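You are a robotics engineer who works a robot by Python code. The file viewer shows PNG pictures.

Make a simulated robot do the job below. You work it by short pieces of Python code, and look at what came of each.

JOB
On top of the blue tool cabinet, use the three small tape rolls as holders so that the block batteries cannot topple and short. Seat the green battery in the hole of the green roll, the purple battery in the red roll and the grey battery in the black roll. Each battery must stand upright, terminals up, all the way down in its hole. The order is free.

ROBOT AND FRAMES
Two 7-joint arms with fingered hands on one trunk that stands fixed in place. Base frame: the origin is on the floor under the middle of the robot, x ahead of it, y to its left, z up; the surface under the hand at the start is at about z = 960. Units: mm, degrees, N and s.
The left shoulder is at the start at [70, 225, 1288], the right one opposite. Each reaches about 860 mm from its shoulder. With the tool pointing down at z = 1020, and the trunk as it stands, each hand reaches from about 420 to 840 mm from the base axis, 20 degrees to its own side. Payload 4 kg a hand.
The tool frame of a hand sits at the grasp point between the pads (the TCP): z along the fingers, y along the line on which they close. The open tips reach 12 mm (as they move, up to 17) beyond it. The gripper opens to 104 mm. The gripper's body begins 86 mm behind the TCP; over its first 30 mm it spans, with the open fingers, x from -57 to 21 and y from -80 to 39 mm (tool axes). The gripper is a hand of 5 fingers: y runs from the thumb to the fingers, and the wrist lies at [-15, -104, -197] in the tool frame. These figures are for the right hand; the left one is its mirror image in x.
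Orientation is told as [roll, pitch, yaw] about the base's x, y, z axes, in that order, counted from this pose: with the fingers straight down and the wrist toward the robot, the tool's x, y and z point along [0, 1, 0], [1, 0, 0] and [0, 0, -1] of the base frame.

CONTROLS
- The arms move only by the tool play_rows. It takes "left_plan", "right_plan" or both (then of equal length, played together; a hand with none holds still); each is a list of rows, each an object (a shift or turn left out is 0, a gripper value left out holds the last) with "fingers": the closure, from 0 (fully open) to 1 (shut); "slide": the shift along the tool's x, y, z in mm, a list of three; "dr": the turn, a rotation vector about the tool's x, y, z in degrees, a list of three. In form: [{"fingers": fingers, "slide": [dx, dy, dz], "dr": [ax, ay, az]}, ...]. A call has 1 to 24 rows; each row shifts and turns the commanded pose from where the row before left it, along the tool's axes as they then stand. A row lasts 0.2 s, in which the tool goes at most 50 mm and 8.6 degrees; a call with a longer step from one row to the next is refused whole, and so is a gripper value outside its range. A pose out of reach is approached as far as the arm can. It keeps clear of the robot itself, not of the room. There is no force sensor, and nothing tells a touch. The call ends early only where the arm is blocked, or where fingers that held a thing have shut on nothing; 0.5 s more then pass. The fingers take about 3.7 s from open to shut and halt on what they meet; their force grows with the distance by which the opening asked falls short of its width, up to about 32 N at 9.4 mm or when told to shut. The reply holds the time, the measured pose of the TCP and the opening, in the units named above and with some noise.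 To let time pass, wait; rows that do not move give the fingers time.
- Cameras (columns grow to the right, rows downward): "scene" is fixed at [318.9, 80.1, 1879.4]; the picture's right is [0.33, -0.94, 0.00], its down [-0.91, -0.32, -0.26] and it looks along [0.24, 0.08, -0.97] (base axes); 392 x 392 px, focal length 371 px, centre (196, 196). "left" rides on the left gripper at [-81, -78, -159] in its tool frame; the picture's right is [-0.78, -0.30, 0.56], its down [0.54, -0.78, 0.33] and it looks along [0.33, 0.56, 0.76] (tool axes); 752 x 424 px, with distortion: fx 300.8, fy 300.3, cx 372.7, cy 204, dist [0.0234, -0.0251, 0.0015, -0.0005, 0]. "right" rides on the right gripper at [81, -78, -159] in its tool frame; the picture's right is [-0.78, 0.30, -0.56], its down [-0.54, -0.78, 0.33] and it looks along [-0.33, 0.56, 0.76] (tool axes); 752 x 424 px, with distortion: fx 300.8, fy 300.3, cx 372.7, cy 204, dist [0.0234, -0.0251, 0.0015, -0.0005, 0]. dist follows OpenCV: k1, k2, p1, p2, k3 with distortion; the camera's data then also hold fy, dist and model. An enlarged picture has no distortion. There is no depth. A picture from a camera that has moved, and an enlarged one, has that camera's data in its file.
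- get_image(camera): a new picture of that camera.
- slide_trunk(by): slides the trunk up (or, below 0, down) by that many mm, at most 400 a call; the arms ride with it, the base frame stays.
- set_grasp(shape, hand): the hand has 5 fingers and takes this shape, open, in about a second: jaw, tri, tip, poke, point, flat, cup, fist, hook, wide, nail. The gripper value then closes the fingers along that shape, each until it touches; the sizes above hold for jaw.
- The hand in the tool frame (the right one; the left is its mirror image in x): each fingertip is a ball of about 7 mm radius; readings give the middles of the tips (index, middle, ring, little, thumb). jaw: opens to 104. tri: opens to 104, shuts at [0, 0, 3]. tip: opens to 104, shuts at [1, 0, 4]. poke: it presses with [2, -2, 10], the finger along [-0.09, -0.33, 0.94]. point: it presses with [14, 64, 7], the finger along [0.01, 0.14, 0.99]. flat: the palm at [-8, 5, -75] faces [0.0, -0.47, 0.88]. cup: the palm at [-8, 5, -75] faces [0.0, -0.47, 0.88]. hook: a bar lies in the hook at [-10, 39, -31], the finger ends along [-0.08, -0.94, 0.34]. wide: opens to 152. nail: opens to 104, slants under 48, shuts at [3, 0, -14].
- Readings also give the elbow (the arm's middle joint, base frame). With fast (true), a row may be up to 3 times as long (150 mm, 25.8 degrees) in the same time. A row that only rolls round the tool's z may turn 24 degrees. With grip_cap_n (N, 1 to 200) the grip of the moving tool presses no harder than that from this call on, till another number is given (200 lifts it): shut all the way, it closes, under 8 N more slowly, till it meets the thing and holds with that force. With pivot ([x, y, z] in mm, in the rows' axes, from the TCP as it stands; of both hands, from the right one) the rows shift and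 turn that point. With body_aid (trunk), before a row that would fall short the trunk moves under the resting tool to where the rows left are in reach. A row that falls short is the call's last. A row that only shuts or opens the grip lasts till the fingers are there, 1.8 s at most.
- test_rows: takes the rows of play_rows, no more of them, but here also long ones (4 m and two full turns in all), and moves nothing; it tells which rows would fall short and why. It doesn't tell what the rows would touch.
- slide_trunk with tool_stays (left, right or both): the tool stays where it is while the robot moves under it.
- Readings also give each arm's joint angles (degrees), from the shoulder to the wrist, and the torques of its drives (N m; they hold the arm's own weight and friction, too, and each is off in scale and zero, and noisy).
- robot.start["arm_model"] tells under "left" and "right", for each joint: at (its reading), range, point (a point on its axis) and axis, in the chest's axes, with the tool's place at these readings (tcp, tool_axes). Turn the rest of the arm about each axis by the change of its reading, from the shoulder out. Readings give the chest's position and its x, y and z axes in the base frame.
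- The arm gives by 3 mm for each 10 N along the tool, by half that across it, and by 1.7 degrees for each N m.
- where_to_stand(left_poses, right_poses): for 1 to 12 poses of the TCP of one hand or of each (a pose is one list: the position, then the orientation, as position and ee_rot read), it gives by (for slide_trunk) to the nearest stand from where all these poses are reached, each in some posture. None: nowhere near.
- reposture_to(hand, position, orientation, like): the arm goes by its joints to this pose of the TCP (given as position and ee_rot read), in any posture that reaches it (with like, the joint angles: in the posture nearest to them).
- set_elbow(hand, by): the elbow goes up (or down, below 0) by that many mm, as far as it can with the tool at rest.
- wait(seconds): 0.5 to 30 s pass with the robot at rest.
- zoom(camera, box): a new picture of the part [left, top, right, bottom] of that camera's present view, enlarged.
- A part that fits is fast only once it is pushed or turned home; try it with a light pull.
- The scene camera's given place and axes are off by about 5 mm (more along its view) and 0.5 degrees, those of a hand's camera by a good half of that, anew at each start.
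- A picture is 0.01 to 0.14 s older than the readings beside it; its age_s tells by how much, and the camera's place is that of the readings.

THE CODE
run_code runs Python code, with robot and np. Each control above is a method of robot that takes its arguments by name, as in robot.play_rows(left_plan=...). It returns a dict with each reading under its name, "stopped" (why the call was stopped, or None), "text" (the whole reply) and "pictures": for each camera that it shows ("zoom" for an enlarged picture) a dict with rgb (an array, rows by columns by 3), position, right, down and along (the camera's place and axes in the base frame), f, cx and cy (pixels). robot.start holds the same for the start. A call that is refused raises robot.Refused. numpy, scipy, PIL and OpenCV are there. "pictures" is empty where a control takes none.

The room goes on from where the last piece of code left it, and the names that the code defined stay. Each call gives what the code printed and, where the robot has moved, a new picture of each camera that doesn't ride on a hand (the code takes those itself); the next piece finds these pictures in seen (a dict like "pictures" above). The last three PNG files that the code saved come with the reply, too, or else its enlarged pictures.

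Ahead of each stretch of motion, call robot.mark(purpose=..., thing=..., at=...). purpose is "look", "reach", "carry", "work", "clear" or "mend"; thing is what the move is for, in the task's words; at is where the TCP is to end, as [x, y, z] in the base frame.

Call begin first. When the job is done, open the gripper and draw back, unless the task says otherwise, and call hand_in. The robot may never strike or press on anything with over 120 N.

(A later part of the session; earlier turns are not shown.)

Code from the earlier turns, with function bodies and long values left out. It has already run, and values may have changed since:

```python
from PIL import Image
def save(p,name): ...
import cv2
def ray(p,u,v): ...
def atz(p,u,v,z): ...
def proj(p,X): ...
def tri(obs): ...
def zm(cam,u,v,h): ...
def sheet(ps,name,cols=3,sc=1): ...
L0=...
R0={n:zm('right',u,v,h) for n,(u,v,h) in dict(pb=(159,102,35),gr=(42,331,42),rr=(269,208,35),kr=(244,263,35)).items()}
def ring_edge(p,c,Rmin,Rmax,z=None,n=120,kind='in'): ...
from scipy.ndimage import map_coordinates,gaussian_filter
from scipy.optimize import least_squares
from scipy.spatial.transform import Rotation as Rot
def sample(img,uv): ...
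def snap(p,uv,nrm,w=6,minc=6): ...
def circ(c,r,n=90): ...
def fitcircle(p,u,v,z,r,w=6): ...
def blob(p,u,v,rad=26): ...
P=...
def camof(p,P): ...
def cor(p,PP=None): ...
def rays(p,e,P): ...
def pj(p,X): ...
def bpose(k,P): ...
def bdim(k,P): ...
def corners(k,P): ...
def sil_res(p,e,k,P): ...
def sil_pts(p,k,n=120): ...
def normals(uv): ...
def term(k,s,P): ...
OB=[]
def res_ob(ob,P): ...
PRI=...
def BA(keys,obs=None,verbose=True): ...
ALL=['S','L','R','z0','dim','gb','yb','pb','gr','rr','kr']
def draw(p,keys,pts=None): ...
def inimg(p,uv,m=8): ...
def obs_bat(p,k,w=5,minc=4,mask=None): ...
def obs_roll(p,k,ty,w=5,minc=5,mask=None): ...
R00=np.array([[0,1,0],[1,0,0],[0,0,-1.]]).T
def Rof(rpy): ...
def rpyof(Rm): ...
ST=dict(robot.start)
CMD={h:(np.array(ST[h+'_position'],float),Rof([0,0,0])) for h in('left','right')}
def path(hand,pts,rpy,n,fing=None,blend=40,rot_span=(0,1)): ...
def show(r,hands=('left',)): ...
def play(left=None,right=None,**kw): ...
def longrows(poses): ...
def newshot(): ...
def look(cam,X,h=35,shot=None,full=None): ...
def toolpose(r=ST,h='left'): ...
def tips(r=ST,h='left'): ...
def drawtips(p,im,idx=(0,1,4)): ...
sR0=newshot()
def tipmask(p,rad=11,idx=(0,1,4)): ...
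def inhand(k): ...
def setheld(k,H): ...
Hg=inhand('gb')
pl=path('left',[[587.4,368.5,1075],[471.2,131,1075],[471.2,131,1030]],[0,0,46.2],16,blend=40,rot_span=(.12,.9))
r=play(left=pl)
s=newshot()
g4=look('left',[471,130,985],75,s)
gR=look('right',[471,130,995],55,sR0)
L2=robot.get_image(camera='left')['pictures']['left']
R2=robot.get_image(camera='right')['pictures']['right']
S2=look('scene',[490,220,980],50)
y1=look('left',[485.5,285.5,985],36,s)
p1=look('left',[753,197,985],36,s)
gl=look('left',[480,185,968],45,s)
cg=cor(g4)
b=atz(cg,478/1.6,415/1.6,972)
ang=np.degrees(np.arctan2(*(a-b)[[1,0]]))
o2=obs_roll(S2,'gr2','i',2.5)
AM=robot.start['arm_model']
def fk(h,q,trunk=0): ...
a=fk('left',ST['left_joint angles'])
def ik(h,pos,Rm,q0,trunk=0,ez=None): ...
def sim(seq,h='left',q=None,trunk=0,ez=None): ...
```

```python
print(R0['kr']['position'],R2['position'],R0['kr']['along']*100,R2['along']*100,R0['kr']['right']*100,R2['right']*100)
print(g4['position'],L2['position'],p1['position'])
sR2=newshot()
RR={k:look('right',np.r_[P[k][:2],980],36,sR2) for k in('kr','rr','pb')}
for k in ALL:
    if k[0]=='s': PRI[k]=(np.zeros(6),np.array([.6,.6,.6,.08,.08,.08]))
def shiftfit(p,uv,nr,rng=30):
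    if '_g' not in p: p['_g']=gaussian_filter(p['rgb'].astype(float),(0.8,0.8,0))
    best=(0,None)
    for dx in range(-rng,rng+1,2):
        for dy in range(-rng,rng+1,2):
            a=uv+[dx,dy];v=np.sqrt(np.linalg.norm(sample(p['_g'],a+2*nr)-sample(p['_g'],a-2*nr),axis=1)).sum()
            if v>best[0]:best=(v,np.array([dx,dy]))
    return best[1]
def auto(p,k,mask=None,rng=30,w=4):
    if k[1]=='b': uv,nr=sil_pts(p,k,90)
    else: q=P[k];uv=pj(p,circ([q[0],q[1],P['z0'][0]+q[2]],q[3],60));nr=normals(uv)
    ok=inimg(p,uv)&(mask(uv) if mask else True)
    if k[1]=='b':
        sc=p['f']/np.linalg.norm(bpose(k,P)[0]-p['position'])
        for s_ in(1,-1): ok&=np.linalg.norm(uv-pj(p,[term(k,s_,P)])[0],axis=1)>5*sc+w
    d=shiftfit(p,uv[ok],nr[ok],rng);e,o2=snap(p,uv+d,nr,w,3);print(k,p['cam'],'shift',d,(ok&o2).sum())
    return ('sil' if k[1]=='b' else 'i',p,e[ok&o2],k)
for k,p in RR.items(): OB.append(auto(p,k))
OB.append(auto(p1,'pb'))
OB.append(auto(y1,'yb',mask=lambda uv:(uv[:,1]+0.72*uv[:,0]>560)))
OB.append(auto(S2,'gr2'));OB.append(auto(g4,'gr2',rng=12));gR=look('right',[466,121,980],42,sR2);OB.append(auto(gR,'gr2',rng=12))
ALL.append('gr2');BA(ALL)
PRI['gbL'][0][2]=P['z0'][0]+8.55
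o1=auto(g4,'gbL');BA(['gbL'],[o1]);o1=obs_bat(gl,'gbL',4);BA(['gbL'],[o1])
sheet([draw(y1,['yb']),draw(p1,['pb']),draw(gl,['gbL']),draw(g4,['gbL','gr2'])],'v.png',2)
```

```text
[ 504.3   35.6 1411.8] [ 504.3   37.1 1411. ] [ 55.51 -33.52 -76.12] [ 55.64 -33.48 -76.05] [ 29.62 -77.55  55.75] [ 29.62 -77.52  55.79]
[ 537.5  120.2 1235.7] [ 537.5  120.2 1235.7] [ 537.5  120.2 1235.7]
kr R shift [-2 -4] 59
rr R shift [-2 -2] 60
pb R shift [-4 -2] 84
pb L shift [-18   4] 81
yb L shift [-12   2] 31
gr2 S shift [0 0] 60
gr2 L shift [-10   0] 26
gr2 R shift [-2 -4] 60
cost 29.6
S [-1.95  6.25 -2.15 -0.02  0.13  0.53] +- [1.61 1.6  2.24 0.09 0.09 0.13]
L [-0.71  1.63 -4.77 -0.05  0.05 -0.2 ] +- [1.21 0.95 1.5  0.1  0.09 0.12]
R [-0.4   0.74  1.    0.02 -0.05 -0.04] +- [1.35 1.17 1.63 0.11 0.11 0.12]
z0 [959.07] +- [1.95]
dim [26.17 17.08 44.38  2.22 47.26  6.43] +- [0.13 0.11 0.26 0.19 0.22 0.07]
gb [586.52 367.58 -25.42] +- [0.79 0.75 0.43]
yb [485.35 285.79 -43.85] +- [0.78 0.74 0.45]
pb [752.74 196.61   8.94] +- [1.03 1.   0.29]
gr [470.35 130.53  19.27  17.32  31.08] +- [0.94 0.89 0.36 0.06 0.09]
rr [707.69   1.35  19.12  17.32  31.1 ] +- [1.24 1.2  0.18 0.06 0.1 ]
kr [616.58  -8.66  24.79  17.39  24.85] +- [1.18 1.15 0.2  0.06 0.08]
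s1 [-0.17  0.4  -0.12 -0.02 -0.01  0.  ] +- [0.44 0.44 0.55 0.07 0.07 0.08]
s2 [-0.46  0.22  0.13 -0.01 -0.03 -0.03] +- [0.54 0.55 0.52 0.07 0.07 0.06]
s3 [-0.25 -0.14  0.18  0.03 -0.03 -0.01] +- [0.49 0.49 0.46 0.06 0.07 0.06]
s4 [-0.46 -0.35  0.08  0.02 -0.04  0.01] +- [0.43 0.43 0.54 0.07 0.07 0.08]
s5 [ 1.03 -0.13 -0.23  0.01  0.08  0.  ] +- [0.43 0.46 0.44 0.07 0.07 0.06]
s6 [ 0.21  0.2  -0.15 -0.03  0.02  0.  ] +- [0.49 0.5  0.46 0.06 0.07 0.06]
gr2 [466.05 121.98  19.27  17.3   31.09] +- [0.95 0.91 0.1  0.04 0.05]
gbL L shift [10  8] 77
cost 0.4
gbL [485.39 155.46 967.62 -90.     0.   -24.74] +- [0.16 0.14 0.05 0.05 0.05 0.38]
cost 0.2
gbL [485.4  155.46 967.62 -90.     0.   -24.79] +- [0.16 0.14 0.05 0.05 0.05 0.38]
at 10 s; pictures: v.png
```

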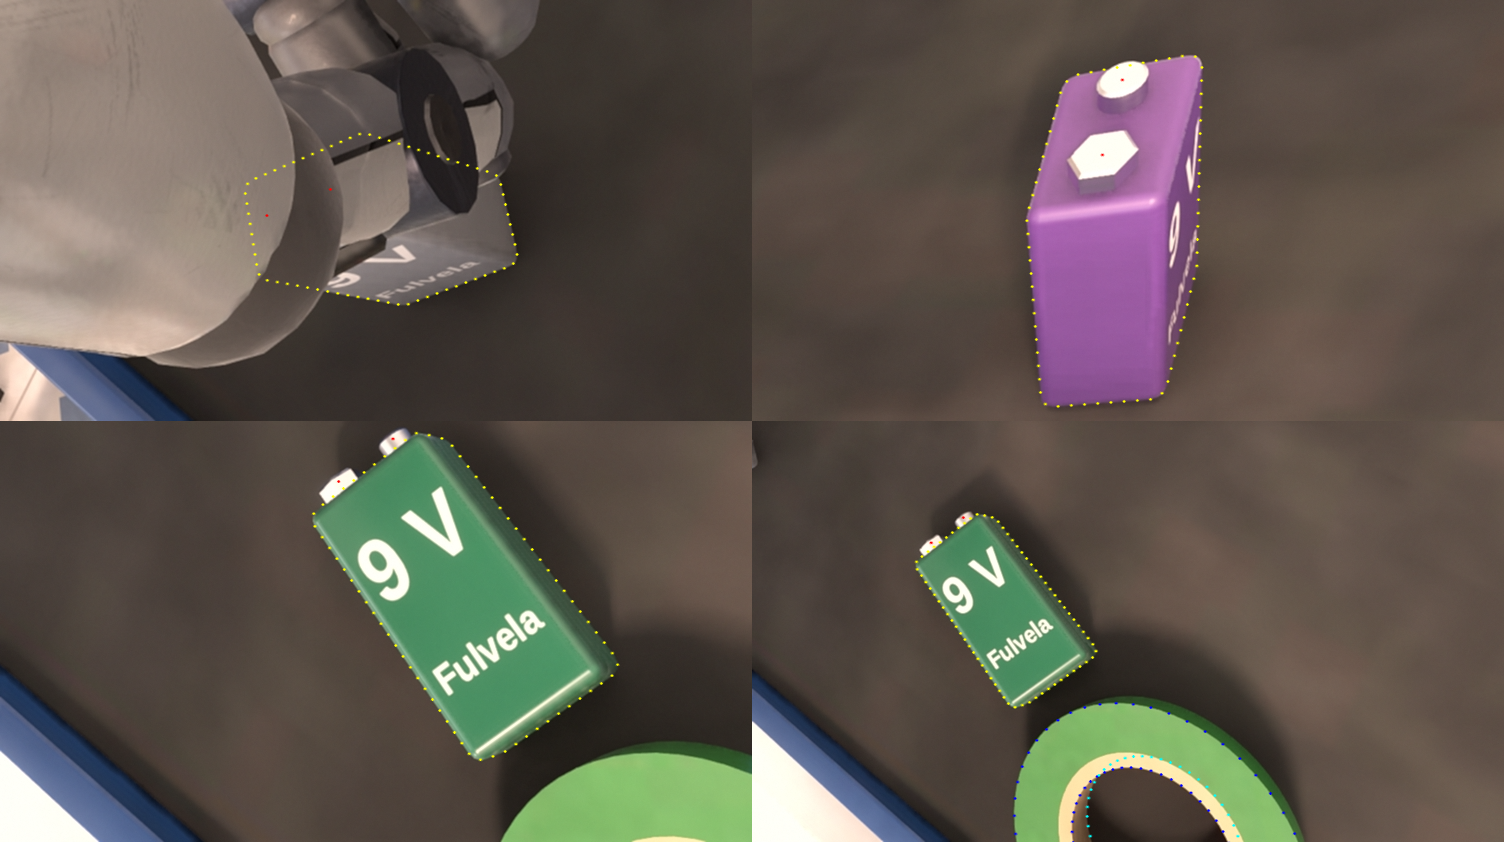

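```python
def campred(h,pose):
    ref=R0['kr'] if h=='right' else L0['kr'];full=dict(R2 if h=='right' else L2);Rm=Rof(pose[3:])
    T=Rm@R00.T
    full.update(position=np.array(pose[:3])+Rm@np.array([81 if h=='right' else -81,-78,-159]),right=T@ref['right'],down=T@ref['down'],along=T@ref['along']);return full
pts=[[485,285,990],[466,122,990],[617,-9,990],[708,1,990],[753,197,990]]
for pose in([600,-330,1130,0,-25,60],[620,-300,1120,0,-30,70],[640,-300,1100,0,-30,80],[640,-280,1120,0,-20,75]):
    c=campred('right',pose);print(pose,c['position'],proj(c,pts).round(0).tolist())
CMD['right']=(np.array([581.2,-45,1252.]),Rof([0,0,0]))
pr=path('right',[[620,-300,1120]],[0,-25,72],16)
print(max(np.linalg.norm(r['dr']) for r in pr[0]))
print(robot.test_rows(right_plan=pr[0])['text'])
sim([[600,-170,1190,0,-12,36],[620,-300,1120,0,-25,72]],'right')
for yw in(-45,-60,-75):
    sim([[499,186,972,-42,0,-25],[499,186,1030,-20,0,-25],[480,150,1030,10,0,(yw-25)/2],[466,122,1030,48,0,yw],[466,122,996,48,0,yw]])
```

```text
[600, -330, 1130, 0, -25, 60] [ 460.91 -408.91 1241.14] [[143.0, -8.0], [119.0, 27.0], [240.0, 125.0], [293.0, 141.0], [292.0, 90.0]]
[620, -300, 1120, 0, -30, 70] [ 493.59 -410.48 1218.7 ] [[186.0, 41.0], [156.0, 63.0], [256.0, 156.0], [308.0, 176.0], [314.0, 131.0]]
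[640, -300, 1100, 0, -30, 80] [ 534.7  -430.75 1198.7 ] [[236.0, 56.0], [204.0, 69.0], [283.0, 156.0], [332.0, 181.0], [344.0, 144.0]]
[640, -280, 1120, 0, -20, 75] [ 528.71 -382.36 1242.73] [[227.0, 9.0], [190.0, 34.0], [279.0, 136.0], [333.0, 159.0], [348.0, 110.0]]
6.914148402370316
right hand would fall short: row 9, 10, 11, 12, 13, 14, 15 (row 9: joint 7 at its end (1 is at the shoulder); short by 16.0 mm and 4.0 degrees; another posture of the arm reaches the last pose; with body_aid the robot looks for a place from which the rows are in reach)
right fingertips at the last pose, as now bent (base frame): [[631.0, -247.0, 1141.0], [648.0, -251.0, 1141.0], [663.0, -257.0, 1144.0], [674.0, -271.0, 1161.0], [604.0, -350.0, 1093.0]]
[600, -170, 1190, 0, -12, 36] [  82.   52.  -66.  103. -102.   60. -166.] 0.0 [ 284. -476. 1265.]
[620, -300, 1120, 0, -25, 72] [  60.   48.  -39.   63.  -63.   80. -248.] 0.0 [ 276. -464. 1189.]
[499, 186, 972, -42, 0, -25] [ 22.  48. -26.  97.  92. -60.   3.] 0.0 [ 173.  463. 1084.]
[499, 186, 1030, -20, 0, -25] [ 32.  51. -29. 113.  70. -69.  20.] 0.0 [ 198.  474. 1113.]
[480, 150, 1030, 10, 0, -35.0] [ 40.  43. -44. 127.  41. -85.  21.] 0.0 [ 240.  442. 1106.]
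[466, 122, 1030, 48, 0, -45] [ 43.  35. -70. 135.  -3. -98.  12.] 0.0 [ 268.  396. 1087.]
[466, 122, 996, 48, 0, -45] [ 40.  36. -73. 132.  -7. -93.  14.] 0.0 [ 254.  401. 1078.]
[499, 186, 972, -42, 0, -25] [ 22.  48. -26.  97.  92. -60.   3.] 0.0 [ 173.  463. 1084.]
[499, 186, 1030, -20, 0, -25] [ 32.  51. -29. 113.  70. -69.  20.] 0.0 [ 198.  474. 1113.]
[480, 150, 1030, 10, 0, -42.5] [ 40.  45. -43. 126.  46. -80.  13.] 0.0 [ 236.  450. 1112.]
[466, 122, 1030, 48, 0, -60] [ 37.  43. -62. 138.   4. -80.  -0.] 0.0 [ 229.  436. 1089.]
[466, 122, 996, 48, 0, -60] [ 33.  43. -64. 135.  -1. -75.   1.] 0.0 [ 214.  438. 1081.]
[499, 186, 972, -42, 0, -25] [ 22.  48. -26.  97.  92. -60.   3.] 0.0 [ 173.  463. 1084.]
[499, 186, 1030, -20, 0, -25] [ 32.  51. -29. 113.  70. -69.  20.] 0.0 [ 198.  474. 1113.]
[480, 150, 1030, 10, 0, -50.0] [ 40.  47. -42. 124.  52. -77.   4.] 0.0 [ 232.  456. 1117.]
[466, 122, 1030, 48, 0, -75] [ 32.  51. -54. 138.  17. -61. -15.] 0.0 [ 196.  470. 1105.]
[466, 122, 996, 48, 0, -75] [ 27.  50. -56. 135.  12. -56. -14.] 0.0 [ 182.  468. 1095.]
at 10 s; pictures: scene
```

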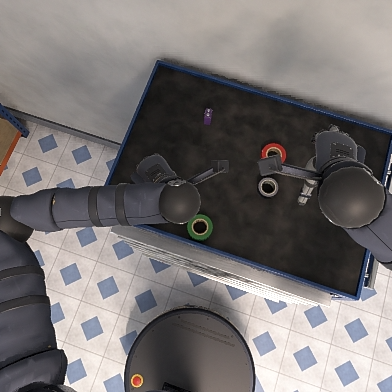

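```python
for pose in([620,-300,1130,30,0,20],[620,-300,1130,45,0,10],[620,-280,1130,45,0,25],[620,-280,1130,55,0,0],[620,-280,1110,45,15,30],[600,-280,1110,50,-10,10],[640,-280,1110,50,15,15]):
    c=campred('right',pose);print(pose,c['position'],proj(c,pts).round(0).tolist())
    q=ST['right_joint angles']
    for t in np.linspace(.2,1,5):
        a=np.r_[CMD['right'][0],0,0,0]*(1-t)+t*np.array(pose);q,e,el=ik('right',a[:3],Rof(a[3:]),q)
    print('   ',q.round(0),round(e,1),el.round(0),robot.test_rows(right_plan=path('right',[pose[:3]],pose[3:],15)[0])['text'][:110])
```

```text
[620, -300, 1130, 30, 0, 20] [ 549.9  -335.47 1308.2 ] [[-24.0, 119.0], [-0.0, 188.0], [178.0, 170.0], [232.0, 130.0], [177.0, 61.0]]
    [  70.   56.  -56.   74.  -75.   68. -180.] 0.0 [ 260. -489. 1229.] right hand would fall short: row 13, 14, 15 (row 13: joint 7 at its end (1 is at the shoulder); short by 4.0 m
[620, -300, 1130, 45, 0, 10] [ 552.76 -367.86 1299.71] [[18.0, 242.0], [50.0, 295.0], [198.0, 235.0], [239.0, 186.0], [181.0, 142.0]]
    [  61.   59.  -50.   75.  -68.   61. -172.] 0.0 [ 238. -499. 1210.] every row is in reach
right fingertips at the last pose, as now bent (base frame): [[676.0, -284.0, 1132.0], [
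[620, -280, 1130, 45, 0, 25] [ 572.62 -362.95 1299.71] [[101.0, 176.0], [117.0, 228.0], [248.0, 203.0], [292.0, 163.0], [250.0, 111.0]]
    [  66.   49.  -48.   62.  -65.   76. -186.] 0.0 [ 283. -464. 1206.] right hand would fall short: row 13, 14 (row 13: joint 7 at its end (1 is at the shoulder); short by 16.0 mm a
[620, -280, 1130, 55, 0, 0] [ 542.   -363.79 1287.55] [[45.0, 339.0], [84.0, 384.0], [221.0, 290.0], [251.0, 233.0], [187.0, 206.0]]
    [  53.   62.  -47.   84.  -66.   47. -160.] 0.0 [ 212. -509. 1198.] every row is in reach
right fingertips at the last pose, as now bent (base frame): [[678.0, -274.0, 1133.0], [
[620, -280, 1110, 45, 15, 30] [ 620.37 -343.47 1294.11] [[107.0, 119.0], [131.0, 177.0], [252.0, 151.0], [296.0, 104.0], [248.0, 37.0]]
    [  74.   39.  -54.   44.  -72.   91. -186.] 0.0 [ 329. -421. 1227.] right hand would fall short: row 12, 13, 14, 15 (row 12: joint 7 at its end (1 is at the shoulder); short by 7
[600, -280, 1110, 50, -10, 10] [ 508.37 -366.97 1258.21] [[43.0, 257.0], [66.0, 305.0], [221.0, 248.0], [264.0, 204.0], [212.0, 169.0]]
    [  47.   62.  -44.   84.  -58.   47. -183.] 0.0 [ 201. -511. 1186.] every row is in reach
right fingertips at the last pose, as now bent (base frame): [[655.0, -264.0, 1122.0], [
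[640, -280, 1110, 50, 15, 15] [ 626.34 -355.86 1288.84] [[72.0, 224.0], [106.0, 276.0], [223.0, 216.0], [255.0, 159.0], [195.0, 109.0]]
    [  69.   44.  -51.   53.  -71.   79. -171.] 0.0 [ 305. -444. 1210.] every row is in reach
right fingertips at the last pose, as now bent (base frame): [[693.0, -259.0, 1097.0], [
at 10 s; pictures: scene
```

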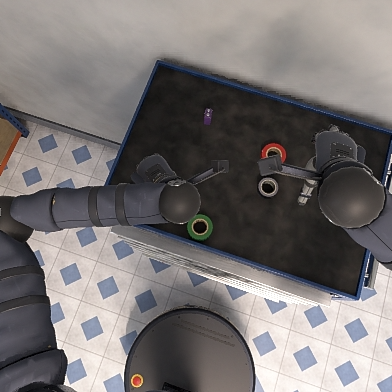

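```python
CMD['left']=(np.array([519.6,230.3,1075.8]),Rof([-.05,-.05,53.4]))
pl=path('left',[[486,286,1062],[486,286,1028]],[0,0,46.2],14,fing=.64,blend=25)
pr=path('right',[[640,-280,1105]],[52,13,10],14)
print(robot.test_rows(left_plan=pl[0],right_plan=pr[0])['text'][:200])
robot.mark(purpose='reach',thing='grey battery',at=[486,286,996])
r=play(left=pl,right=pr)
s=newshot();sR=newshot()
y2=look('left',[485.4,285.8,985],55,s)
R3=robot.get_image(camera='right')['pictures']['right'];R3['cam']='R'
RR={k:look('right',np.r_[P[k][:2],985],36,sR,R3) for k in('kr','rr','pb','gr2','yb')}
save(R3,'R.png');sheet([drawtips(y2,draw(y2,['yb']))]+[draw(p,[k]) for k,p in RR.items()],'v.png',2)
```

```text
every row is in reach
left fingertips at the last pose, as now bent (base frame): [[495.0, 282.0, 1024.0], [482.0, 295.0, 1024.0], [463.0, 298.0, 1084.0], [454.0, 305.0, 1090.0], [483.0, 282.0, 1025.0
t 13.4 stopped None
  left position [486.6, 285.0, 1028.0]
  left ee_rot [-0.1, -0.1, 46.0]
  left opening 36.3
  left fingertips [[-8.2, 26.4, 4.1], [9.2, 26.0, 4.0], [25.6, -6.9, -54.5], [35.4, -8.3, -61.6], [-0.1, -26.9, 2.9]]
  left joint angles [80.2, 58.0, -91.2, 123.5, 45.9, -98.9, 110.8]
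  left joint torques [12.01, 1.35, 6.49, 0.44, -0.64, -0.29, -0.08]
  left elbow [261.6, 492.8, 1251.0]
  cmd [ 486.  286. 1028.] [ 0.   0.  46.2]
  right position [641.5, -279.3, 1104.3]
  right ee_rot [51.9, 13.1, 9.9]
  right opening 103.7
  right fingertips [[6.1, 58.1, 3.0], [-11.0, 58.6, 3.6], [-27.9, 59.1, -0.3], [-43.1, 57.2, -18.5], [0.0, -59.8, 1.9]]
  right joint angles [64.9, 48.4, -51.5, 60.3, -68.8, 70.8, -166.3]
  right joint torques [16.74, 3.86, 5.19, 2.67, 0.65, -0.51, -0.02]
  right elbow [283.3, -462.5, 1202.4]
  cmd [ 640. -280. 1105.] [52. 13. 10.]
at 13 s; pictures: scene, R.png, v.png
```

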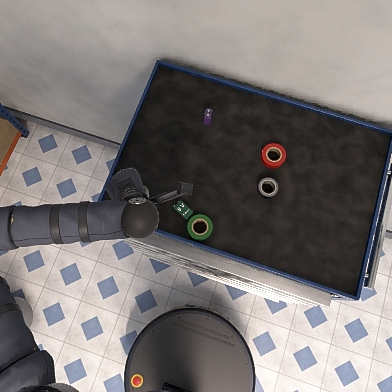

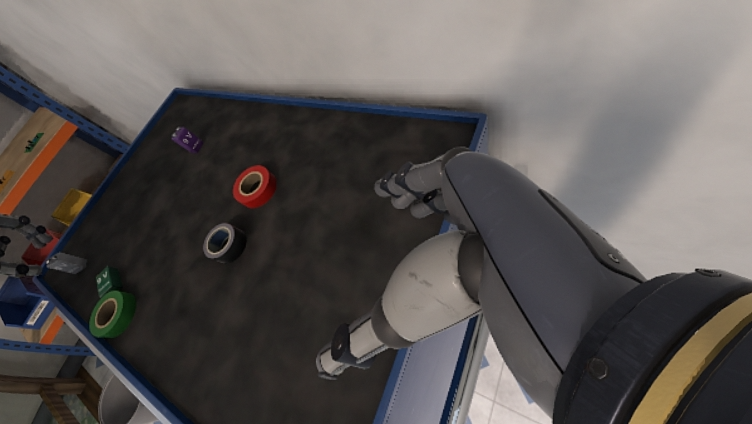

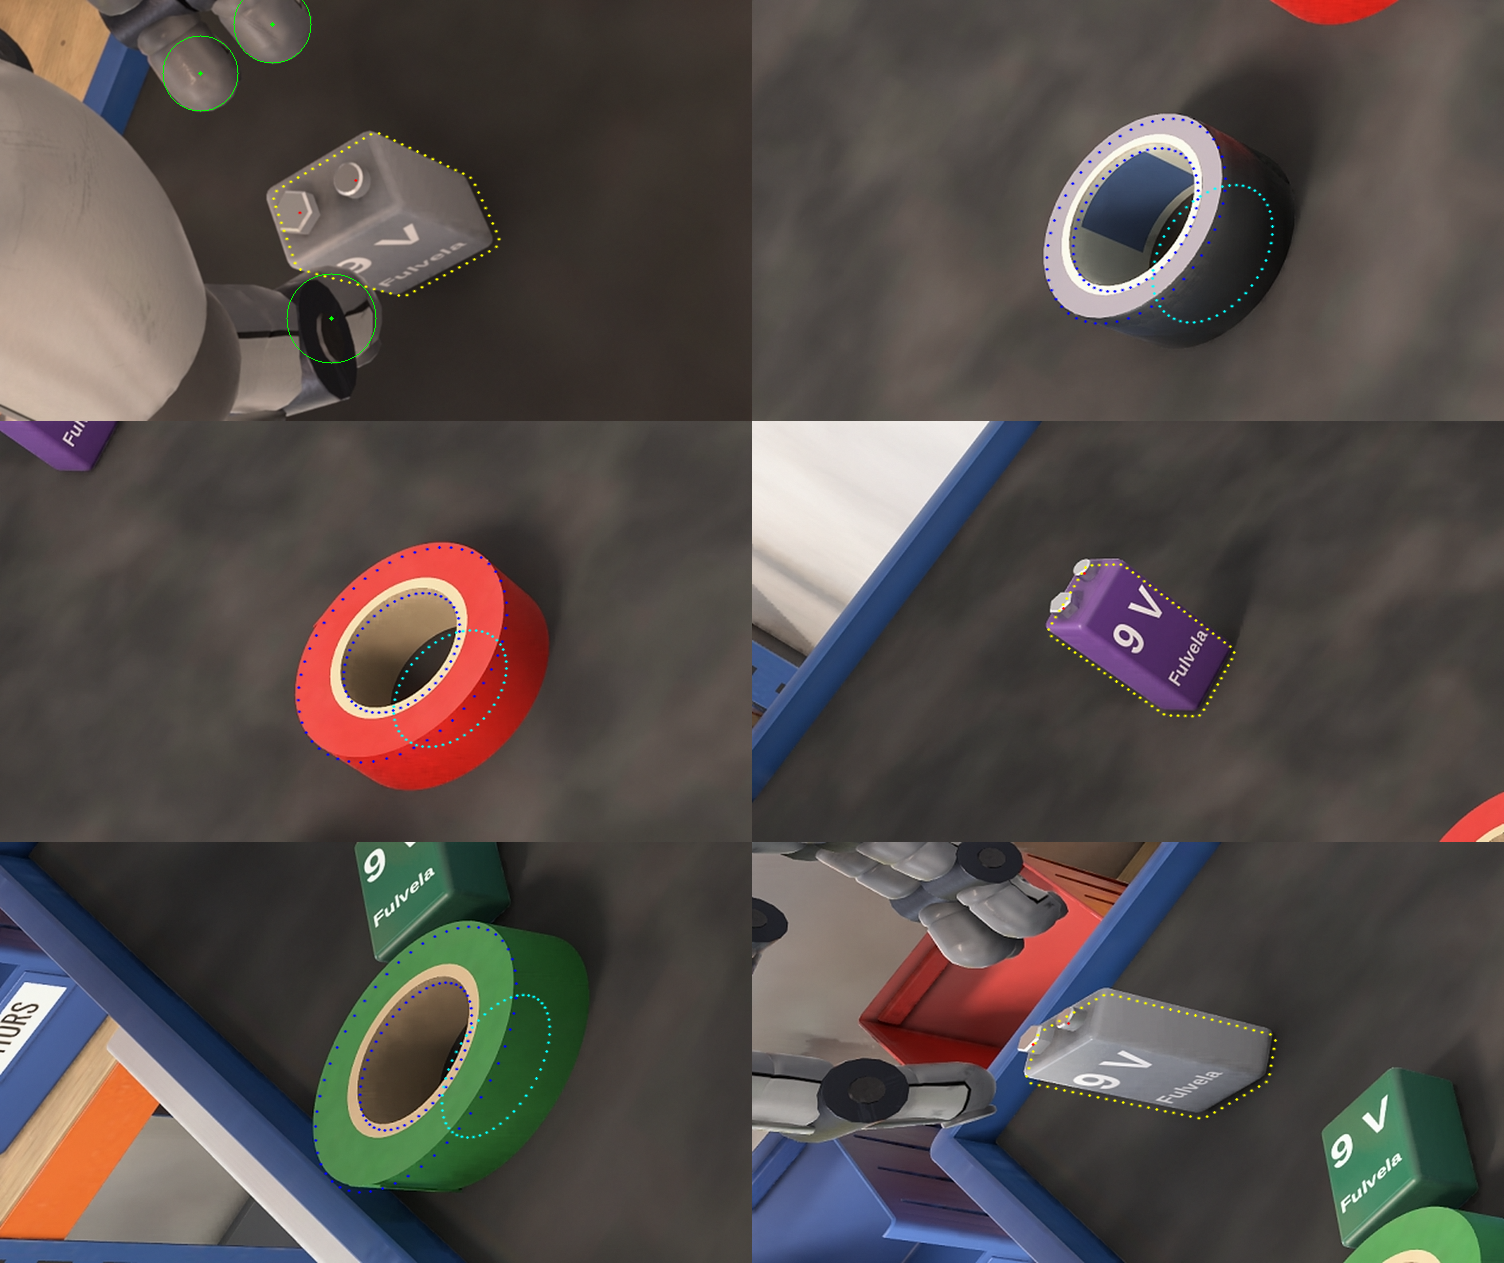

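```python
for k,p in RR.items(): OB.append(auto(p,k,rng=14))
OB.append(auto(y2,'yb',mask=tipmask(y2),rng=14))
Srr=look('scene',[708,1,978],20);OB.append(auto(Srr,'rr',rng=6))
BA(ALL)
def rect(p,X,size=700,scale=7,cr=True):
    c=cor(p);o=c['position'];a=np.array(X,float)-o;D=np.linalg.norm(a);a/=D
    rt=np.cross(a,[0,0,1]);rt/=np.linalg.norm(rt);dn=np.cross(a,rt);f=scale*D
    Kv=np.array([[f,0,size/2-.5],[0,f,size/2-.5],[0,0,1]]);K=np.array([[p['f'],0,p['cx']-.5],[0,p['f'],p['cy']-.5],[0,0,1]])
    H=Kv@np.array([rt,dn,a])@np.stack([c['right'],c['down'],c['along']],1)@np.linalg.inv(K)
    P['V']=np.zeros(6)
    return dict(rgb=cv2.warpPerspective(p['rgb'],H,(size,size),flags=cv2.INTER_CUBIC),position=o,right=rt,down=dn,along=a,f=f,cx=size/2,cy=size/2,cam='V')
X=[485,286,1025];v=rect(look('right',X,55,sR),X,900,7)
sheet([drawtips(v,draw(v,['yb']))],'v.png',1)
c,Rb=bpose('yb',P);print((tips()-c)@Rb)
```

```text
kr R shift [-4 -6] 60
rr R shift [-2 -6] 60
pb R shift [-4 -6] 77
gr2 R shift [-2 -6] 60
yb R shift [-4 -6] 79
yb L shift [-8 -2] 68
rr S shift [0 0] 60
cost 46.1
S [-2.94  6.47 -2.02 -0.01  0.18  0.65] +- [1.38 1.47 1.71 0.08 0.08 0.08]
L [-0.62  1.86 -5.06  0.02  0.1  -0.12] +- [0.68 0.77 0.94 0.09 0.08 0.08]
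R [-0.96  1.11  0.08 -0.09  0.05  0.03] +- [0.86 0.99 1.1  0.06 0.07 0.08]
z0 [959.82] +- [0.75]
dim [26.14 17.09 44.31  2.24 47.18  6.42] +- [0.12 0.1  0.2  0.18 0.19 0.06]
gb [586.66 367.36 -25.53] +- [0.73 0.62 0.42]
yb [485.41 285.87 -43.83] +- [0.73 0.56 0.36]
pb [752.39 196.23   8.8 ] +- [0.76 0.64 0.27]
gr [470.09 130.8   19.27  17.3   31.04] +- [0.77 0.55 0.34 0.05 0.07]
rr [707.05   1.19  18.94  17.31  31.09] +- [0.82 0.69 0.13 0.04 0.08]
kr [615.88  -8.55  24.85  17.4   24.83] +- [0.81 0.65 0.14 0.05 0.07]
s1 [-0.45  0.32 -0.09 -0.02 -0.03  0.01] +- [0.4  0.41 0.54 0.07 0.07 0.08]
s2 [-0.89  0.15  0.29 -0.   -0.06 -0.02] +- [0.5  0.49 0.5  0.06 0.07 0.06]
s3 [-0.24 -0.41  0.21  0.08 -0.03  0.  ] +- [0.48 0.44 0.43 0.05 0.06 0.05]
s4 [-0.79 -0.47  0.07  0.03 -0.06  0.02] +- [0.38 0.4  0.53 0.07 0.07 0.08]
s5 [ 0.51 -0.15 -0.26  0.02  0.05  0.01] +- [0.37 0.42 0.42 0.06 0.06 0.06]
s6 [ 0.24 -0.06 -0.12  0.02  0.01  0.01] +- [0.48 0.45 0.43 0.05 0.06 0.05]
gr2 [465.78 122.26  19.27  17.29  31.09] +- [0.77 0.56 0.09 0.04 0.05]
s7 [ 0.39  0.08 -0.04 -0.01  0.06 -0.01] +- [0.25 0.25 0.29 0.05 0.05 0.06]
s8 [-0.02  0.14 -0.02 -0.06  0.01 -0.01] +- [0.3  0.28 0.29 0.05 0.05 0.05]
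[[  9.75  26.58  64.14]
 [ -7.65  26.23  64.21]
 [-24.25  -6.73 122.63]
 [-34.07  -8.11 129.71]
 [  1.49 -26.7   65.24]]
at 13 s; pictures: v.png
```

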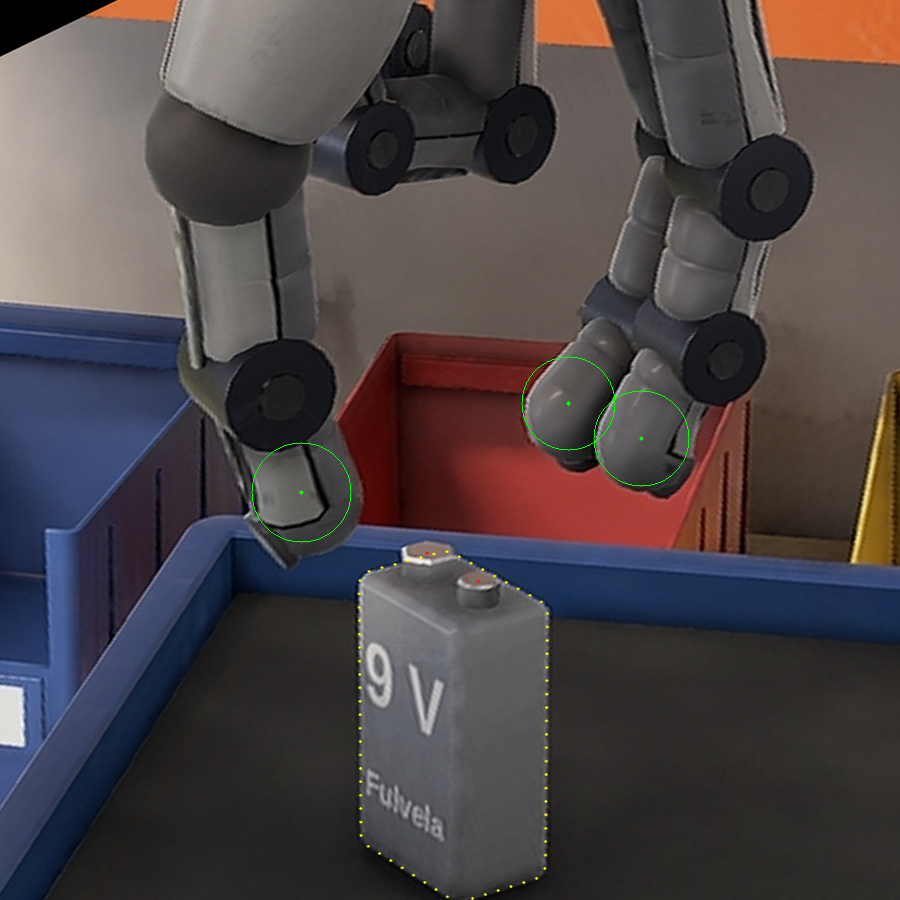

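```python
MT=np.array([-81.3,-77.9,-159.3]);MR=R00.T@np.stack([(L0['kr'][k]+R0['kr'][k]*np.array([1,-1,1])*(-1 if k=='right' else 1))/2 for k in('right','down','along')],1)
def camtool(p):
    Q=dict(P);Q['L']=np.zeros(6);o,Rc=camof(p,Q);Rt=Rc@MR.T;return o-Rt@MT,Rt
a=camtool(y2);print(a[0],rpyof(a[1]),(a[0]-c)@Rb)
robot.mark(purpose='reach',thing='grey battery',at=[485.4,286.3,997])
r=play(left=path('left',[[485.1,286.8,1012],[485.1,286.8,996.5]],None,5,fing=.70))
r=robot.play_rows(left_plan=[{'fingers':1},{'fingers':1},{'fingers':1}],grip_cap_n=14);show(r)
def both(k,X=None,extra=(),h=60):
    X=toolpose()[0]+[0,0,-12] if X is None else X
    a=look('left',X,h,newshot());b=look('right',X,42,newshot());return a,b,X
def view(a,b,X,keys,name='v.png'):
    v=rect(b,X,632,8);A=cv2.resize(draw(a,keys),None,fx=1.5,fy=1.5,interpolation=cv2.INTER_CUBIC)[:632,150:1000]
    Image.fromarray(np.hstack([A,draw(v,keys)])).save(name)
a,b,X=both('yb');view(a,b,X,['yb']);print((tips()-c)@Rb)
```

```text
[ 486.8   285.35 1027.86] [-0.16 -0.13 46.03] [ 1.37  0.59 68.04]
t 14.7 stopped None
  left position [484.7, 287.3, 996.4]
  left ee_rot [-0.1, -0.1, 46.0]
  left opening 30.8
  left fingertips [[-8.0, 22.2, 4.2], [8.9, 23.2, 3.7], [25.6, -6.9, -54.5], [36.9, -8.3, -62.4], [0.0, -22.8, 3.4]]
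  left joint angles [77.6, 57.6, -94.2, 122.2, 42.2, -95.7, 112.8]
  left joint torques [11.96, 0.95, 6.28, 0.27, -0.7, -0.37, 0.01]
  left elbow [255.4, 491.9, 1245.5]
  cmd [485.1 286.8 996.5] [ 0.   0.  46.2]
t 16.6 stopped None
  left position [484.8, 287.3, 996.5]
  left ee_rot [-0.1, -0.1, 46.0]
  left opening 11.4
  left fingertips [[-8.4, 11.1, 4.3], [9.5, 10.7, 3.8], [25.2, -7.0, -62.4], [36.0, -6.7, -69.1], [0.4, -16.2, 3.3]]
  left joint angles [77.6, 57.6, -94.1, 122.2, 42.2, -95.7, 112.8]
  left joint torques [12.66, 1.05, 6.47, 0.51, -0.64, -0.39, -0.02]
  left elbow [255.4, 491.9, 1245.5]
  cmd [485.1 286.8 996.5] [ 0.   0.  46.2]
[[  7.01  11.69  32.42]
 [-10.89  11.34  32.88]
 [-26.76  -6.43  99.03]
 [-37.57  -6.11 105.71]
 [ -1.87 -15.59  33.35]]
at 17 s; pictures: scene, v.png
```

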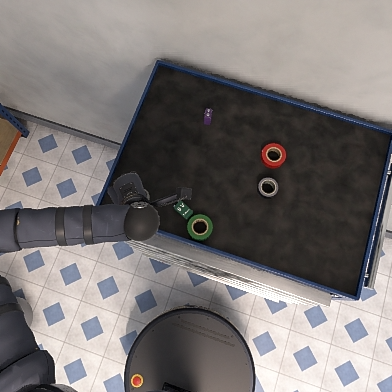

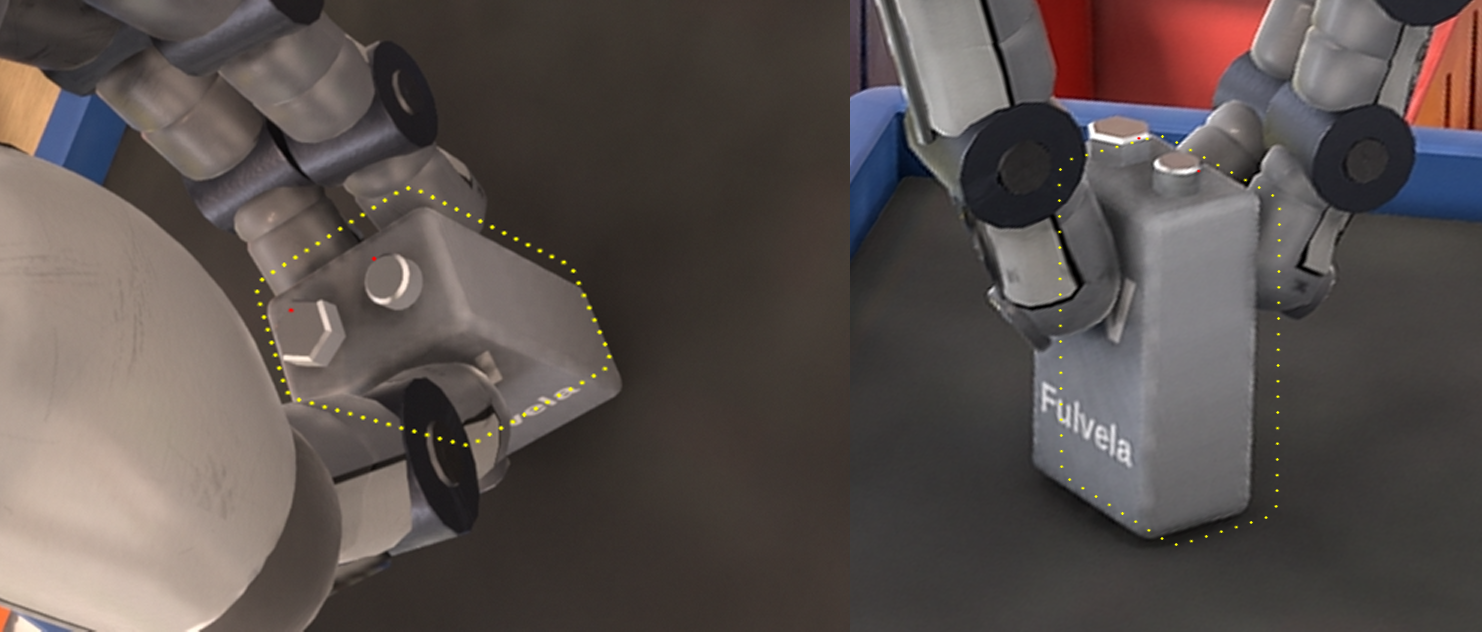

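```python
def handmask(p,fingers=True):
    T=tips();Rm=toolpose()[1];C=[];rad=[]
    for t in np.linspace(-2,60,16): C.append(T[4]+Rm@np.array([0,-.35,-.94])*t);rad.append(10.5 if t<35 else 16)
    if fingers:
        for i in(0,1):
            for t in np.linspace(0,25,6): C.append(T[i]+Rm@np.array([0,.55,-.83])*t);rad.append(7.5)
    C=np.array(C);uv=pj(p,C);o=camof(p,P)[0]
    def m(a):
        _,d=rays(p,a,P);return (np.linalg.norm(np.cross((C-o)[None],d[:,None]),axis=2)>np.array(rad)).all(1)
    return m
def fitheld(k,pics,rng=26,fingers=False):
    obs=[auto(p,k,handmask(p),rng) for p in pics];BA([k],obs,False)
    for w in(5,3):
        obs=[obs_bat(p,k,w,3,handmask(p,fingers)) for p in pics];BA([k],obs,w==3)
    print([(len(o[2]),res_ob(o,P).std().round(2)) for o in obs])
    p,Rm=camtool(pics[0]);c,Rb=bpose(k,P);H=(Rm.T@(c-p),Rm.T@Rb)
    print('in hand: bottom',H[0],'axis',H[1][:,2],'xb',H[1][:,0]);print('tips in battery',((np.array(ST['left_fingertips'])-H[0])@H[1])[[0,1,4]].round(1).tolist());return H
P['yb1']=np.r_[P['yb'][:2]+[-2.4,-2.4],P['z0'],0,0,P['yb'][2]];PRI['yb1']=(P['yb1'].copy(),np.array([3,3,1,4,4,4]))
Hy=fitheld('yb1',[a,b])
robot.mark(purpose='carry',thing='grey battery',at=[616,-8,998])
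r=play(left=path('left',[CMD['left'][0]+[0,0,5]],None,4))
setheld('yb1',Hy);PRI['yb1'][1][:3]=4
a,b,X=both('yb1');Hy=fitheld('yb1',[a,b]);view(a,b,X,['yb1'])
```

```text
yb1 L shift [2 0] 35
yb1 R shift [-8  0] 45
cost 5.3
yb1 [482.73 281.68 962.53  -0.21   1.26 -43.42] +- [0.14 0.26 0.24 0.37 0.54 0.81]
[(56, np.float64(0.07)), (56, np.float64(0.11))]
in hand: bottom [-0.56 -4.13 34.68] axis [-0.02  0.01 -1.  ] xb [-1.    0.01  0.02]
tips in battery [[7.3, 14.9, 30.7], [-10.6, 14.7, 30.7], [-1.8, -12.3, 31.3]]
t 17.8 stopped None
  left position [484.2, 285.0, 1000.9]
  left ee_rot [-0.1, -0.1, 46.0]
  left opening 11.4
  left fingertips [[-8.4, 11.1, 4.3], [9.5, 10.7, 3.8], [24.7, -5.1, -64.4], [37.2, -5.1, -69.7], [0.4, -16.2, 3.3]]
  left joint angles [78.0, 57.7, -93.7, 122.7, 42.7, -96.3, 112.7]
  left joint torques [12.88, 1.74, 6.65, 0.68, -0.63, -0.47, -0.01]
  left elbow [260.1, 494.0, 1247.3]
  cmd [ 485.1  286.8 1001.5] [ 0.   0.  46.2]
yb1 L shift [-4 -4] 34
yb1 R shift [-2  0] 42
cost 3.7
yb1 [481.49 281.47 966.73  -1.33   0.5  -44.94] +- [0.18 0.36 0.29 0.54 0.78 0.99]
[(21, np.float64(0.26)), (58, np.float64(0.18))]
in hand: bottom [-0.6  -5.43 34.74] axis [-0.01  0.02 -1.  ] xb [-1.   -0.02  0.01]
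tips in battery [[7.2, 15.9, 30.9], [-10.7, 15.2, 31.2], [-1.2, -11.6, 31.1]]
at 18 s; pictures: scene, v.png
```

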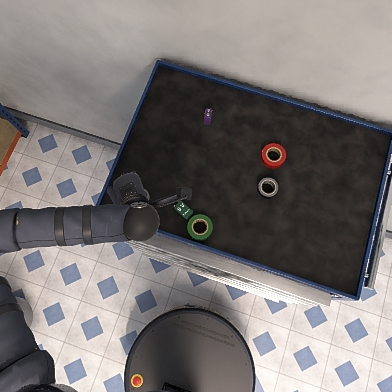

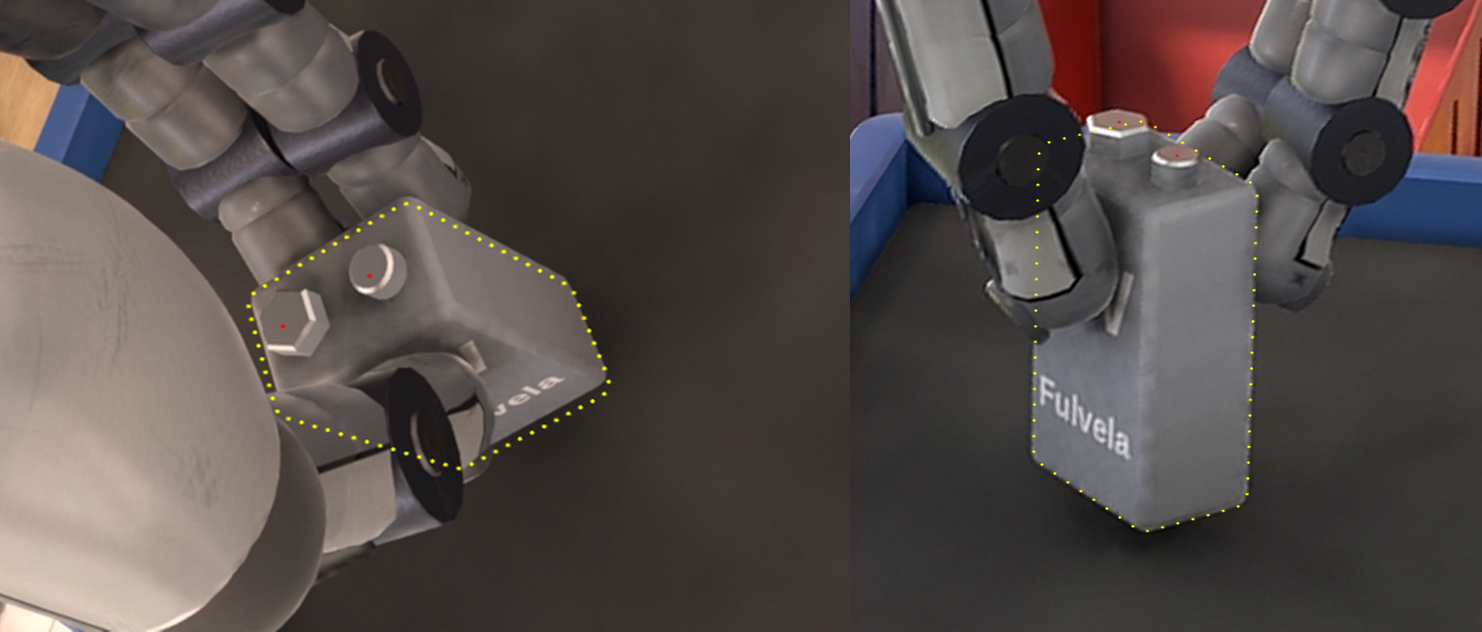

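```python
def fixed(): 
    p=robot.zoom(camera='left',box=[325,190,445,310])['pictures']['zoom'];p['cam']='L';p['shot']=newshot();return p
f0=fixed()
r=robot.wait(seconds=1.5);show(r)
f1=fixed()
d=np.clip(128+3*(f1['rgb'].astype(int)-f0['rgb']),0,255).astype(np.uint8)
sheet([f0,f1,d],'v.png',2)
print(f0['position'],f1['position'])
```

```text
t 19.3 stopped None
  left position [484.2, 285.0, 1000.9]
  left ee_rot [-0.1, -0.1, 46.0]
  left opening 11.4
  left fingertips [[-8.4, 11.1, 4.3], [9.5, 10.7, 3.8], [24.7, -5.1, -64.4], [37.2, -5.1, -69.7], [0.4, -16.2, 3.3]]
  left joint angles [78.0, 57.7, -93.7, 122.7, 42.7, -96.4, 112.7]
  left joint torques [12.56, 1.1, 6.62, 0.41, -0.67, -0.4, -0.02]
  left elbow [260.1, 494.0, 1247.3]
  cmd [ 485.1  286.8 1001.5] [ 0.   0.  46.2]
[ 488.6  173.3 1160.8] [ 488.6  173.3 1160.7]
at 19 s; pictures: scene, v.png
```

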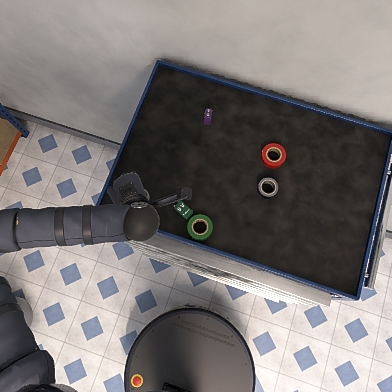

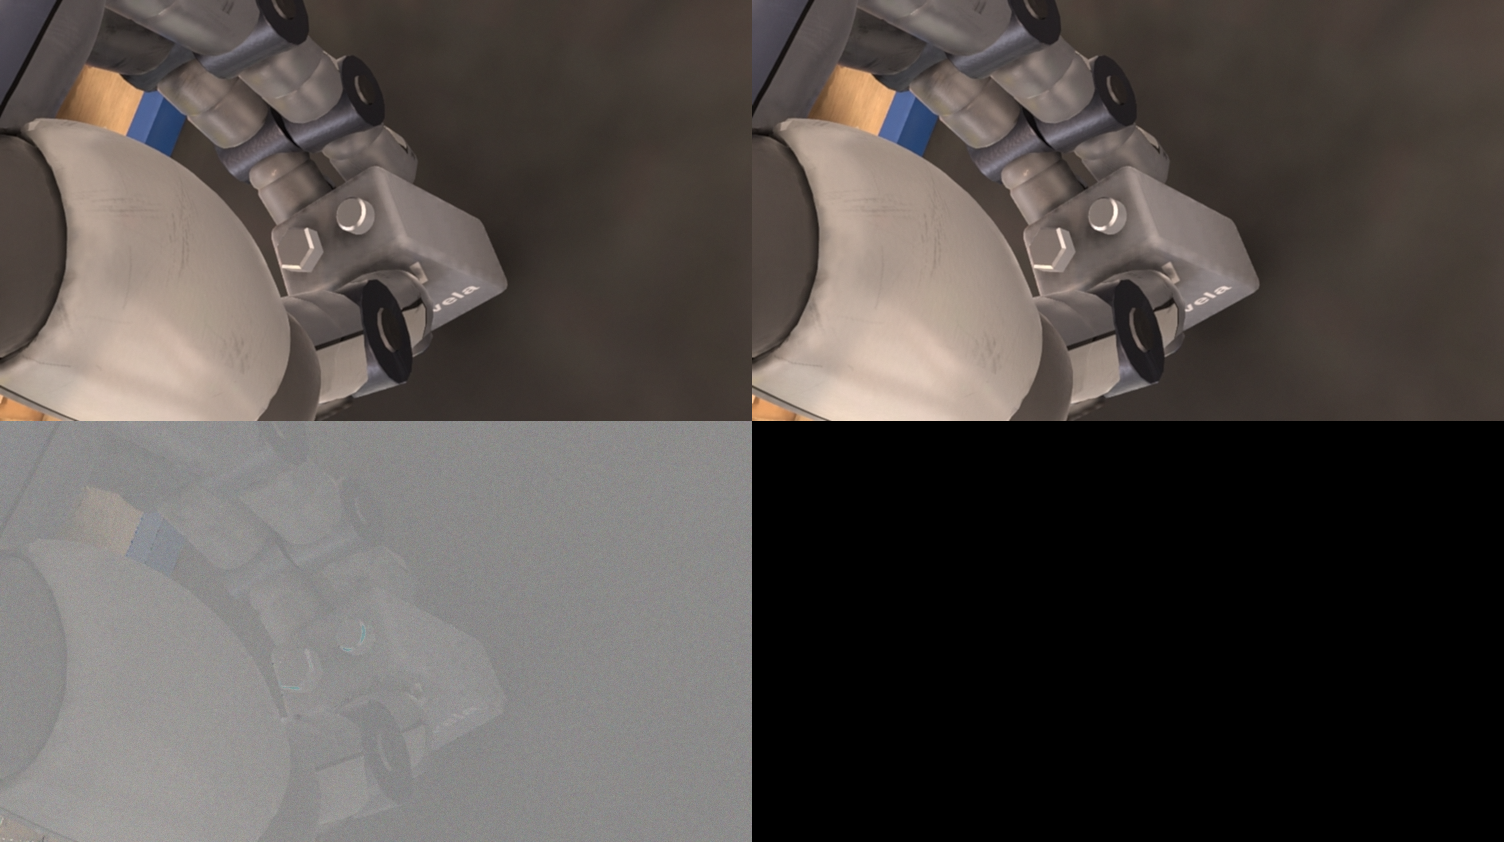

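```python
Hy=(np.array([-0.56,-4.13,34.68]),Rot.from_rotvec([-0.01,-0.02,0]).as_matrix().T@np.diag([-1.,1,-1]));print(Hy[1][:,2])
pl=path('left',[[485.1,286.8,1029],[619.8,-7.3,1029]],[0,0,10],23,fing=1,blend=25,rot_span=(.05,1))
print(robot.test_rows(left_plan=pl[0])['text'][:150])
robot.mark(purpose='carry',thing='grey battery',at=[619.8,-7.3,997])
r=play(left=pl)
f2=fixed()
def setheld(k,H,pic):
    p,Rm=camtool(pic);e=Rot.from_matrix(Rm@H[1]).as_euler('ZYX',degrees=True);P[k]=np.r_[p+Rm@H[0],e[::-1]]
    PRI[k]=(P[k].copy(),np.array([2,2,1,4,4,4]))
setheld('yb1',Hy,f2)
a,b,X=both('yb1',[616,-8.5,998],h=70);view(a,b,X,['yb1','kr'])
sheet([f2,np.clip(128+3*(f2['rgb'].astype(int)-f1['rgb']),0,255).astype(np.uint8)],'d.png',2)
```

```text
[-0.02  0.01 -1.  ]
every row is in reach
left fingertips at the last pose, as now bent (base frame): [[632.0, -15.0, 1026.0], [629.0, 3.0, 1026.0], [610.0, 16.0, 1095.0]
t 24.3 stopped None
  left position [620.0, -8.2, 1028.9]
  left ee_rot [-0.1, -0.2, 9.7]
  left opening 11.7
  left fingertips [[-8.4, 11.1, 4.3], [8.6, 11.1, 3.9], [25.0, -4.8, -64.8], [37.2, -5.1, -69.7], [-0.8, -16.2, 2.5]]
  left joint angles [83.3, 12.2, -91.9, 82.9, 46.7, -81.2, 85.2]
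  left joint torques [18.54, -1.22, 7.39, -0.22, -0.62, 0.03, -0.02]
  left elbow [392.4, 278.8, 1249.0]
  cmd [ 619.8   -7.3 1029. ] [ 0.  0. 10.]
at 24 s; pictures: scene, v.png, d.png
```

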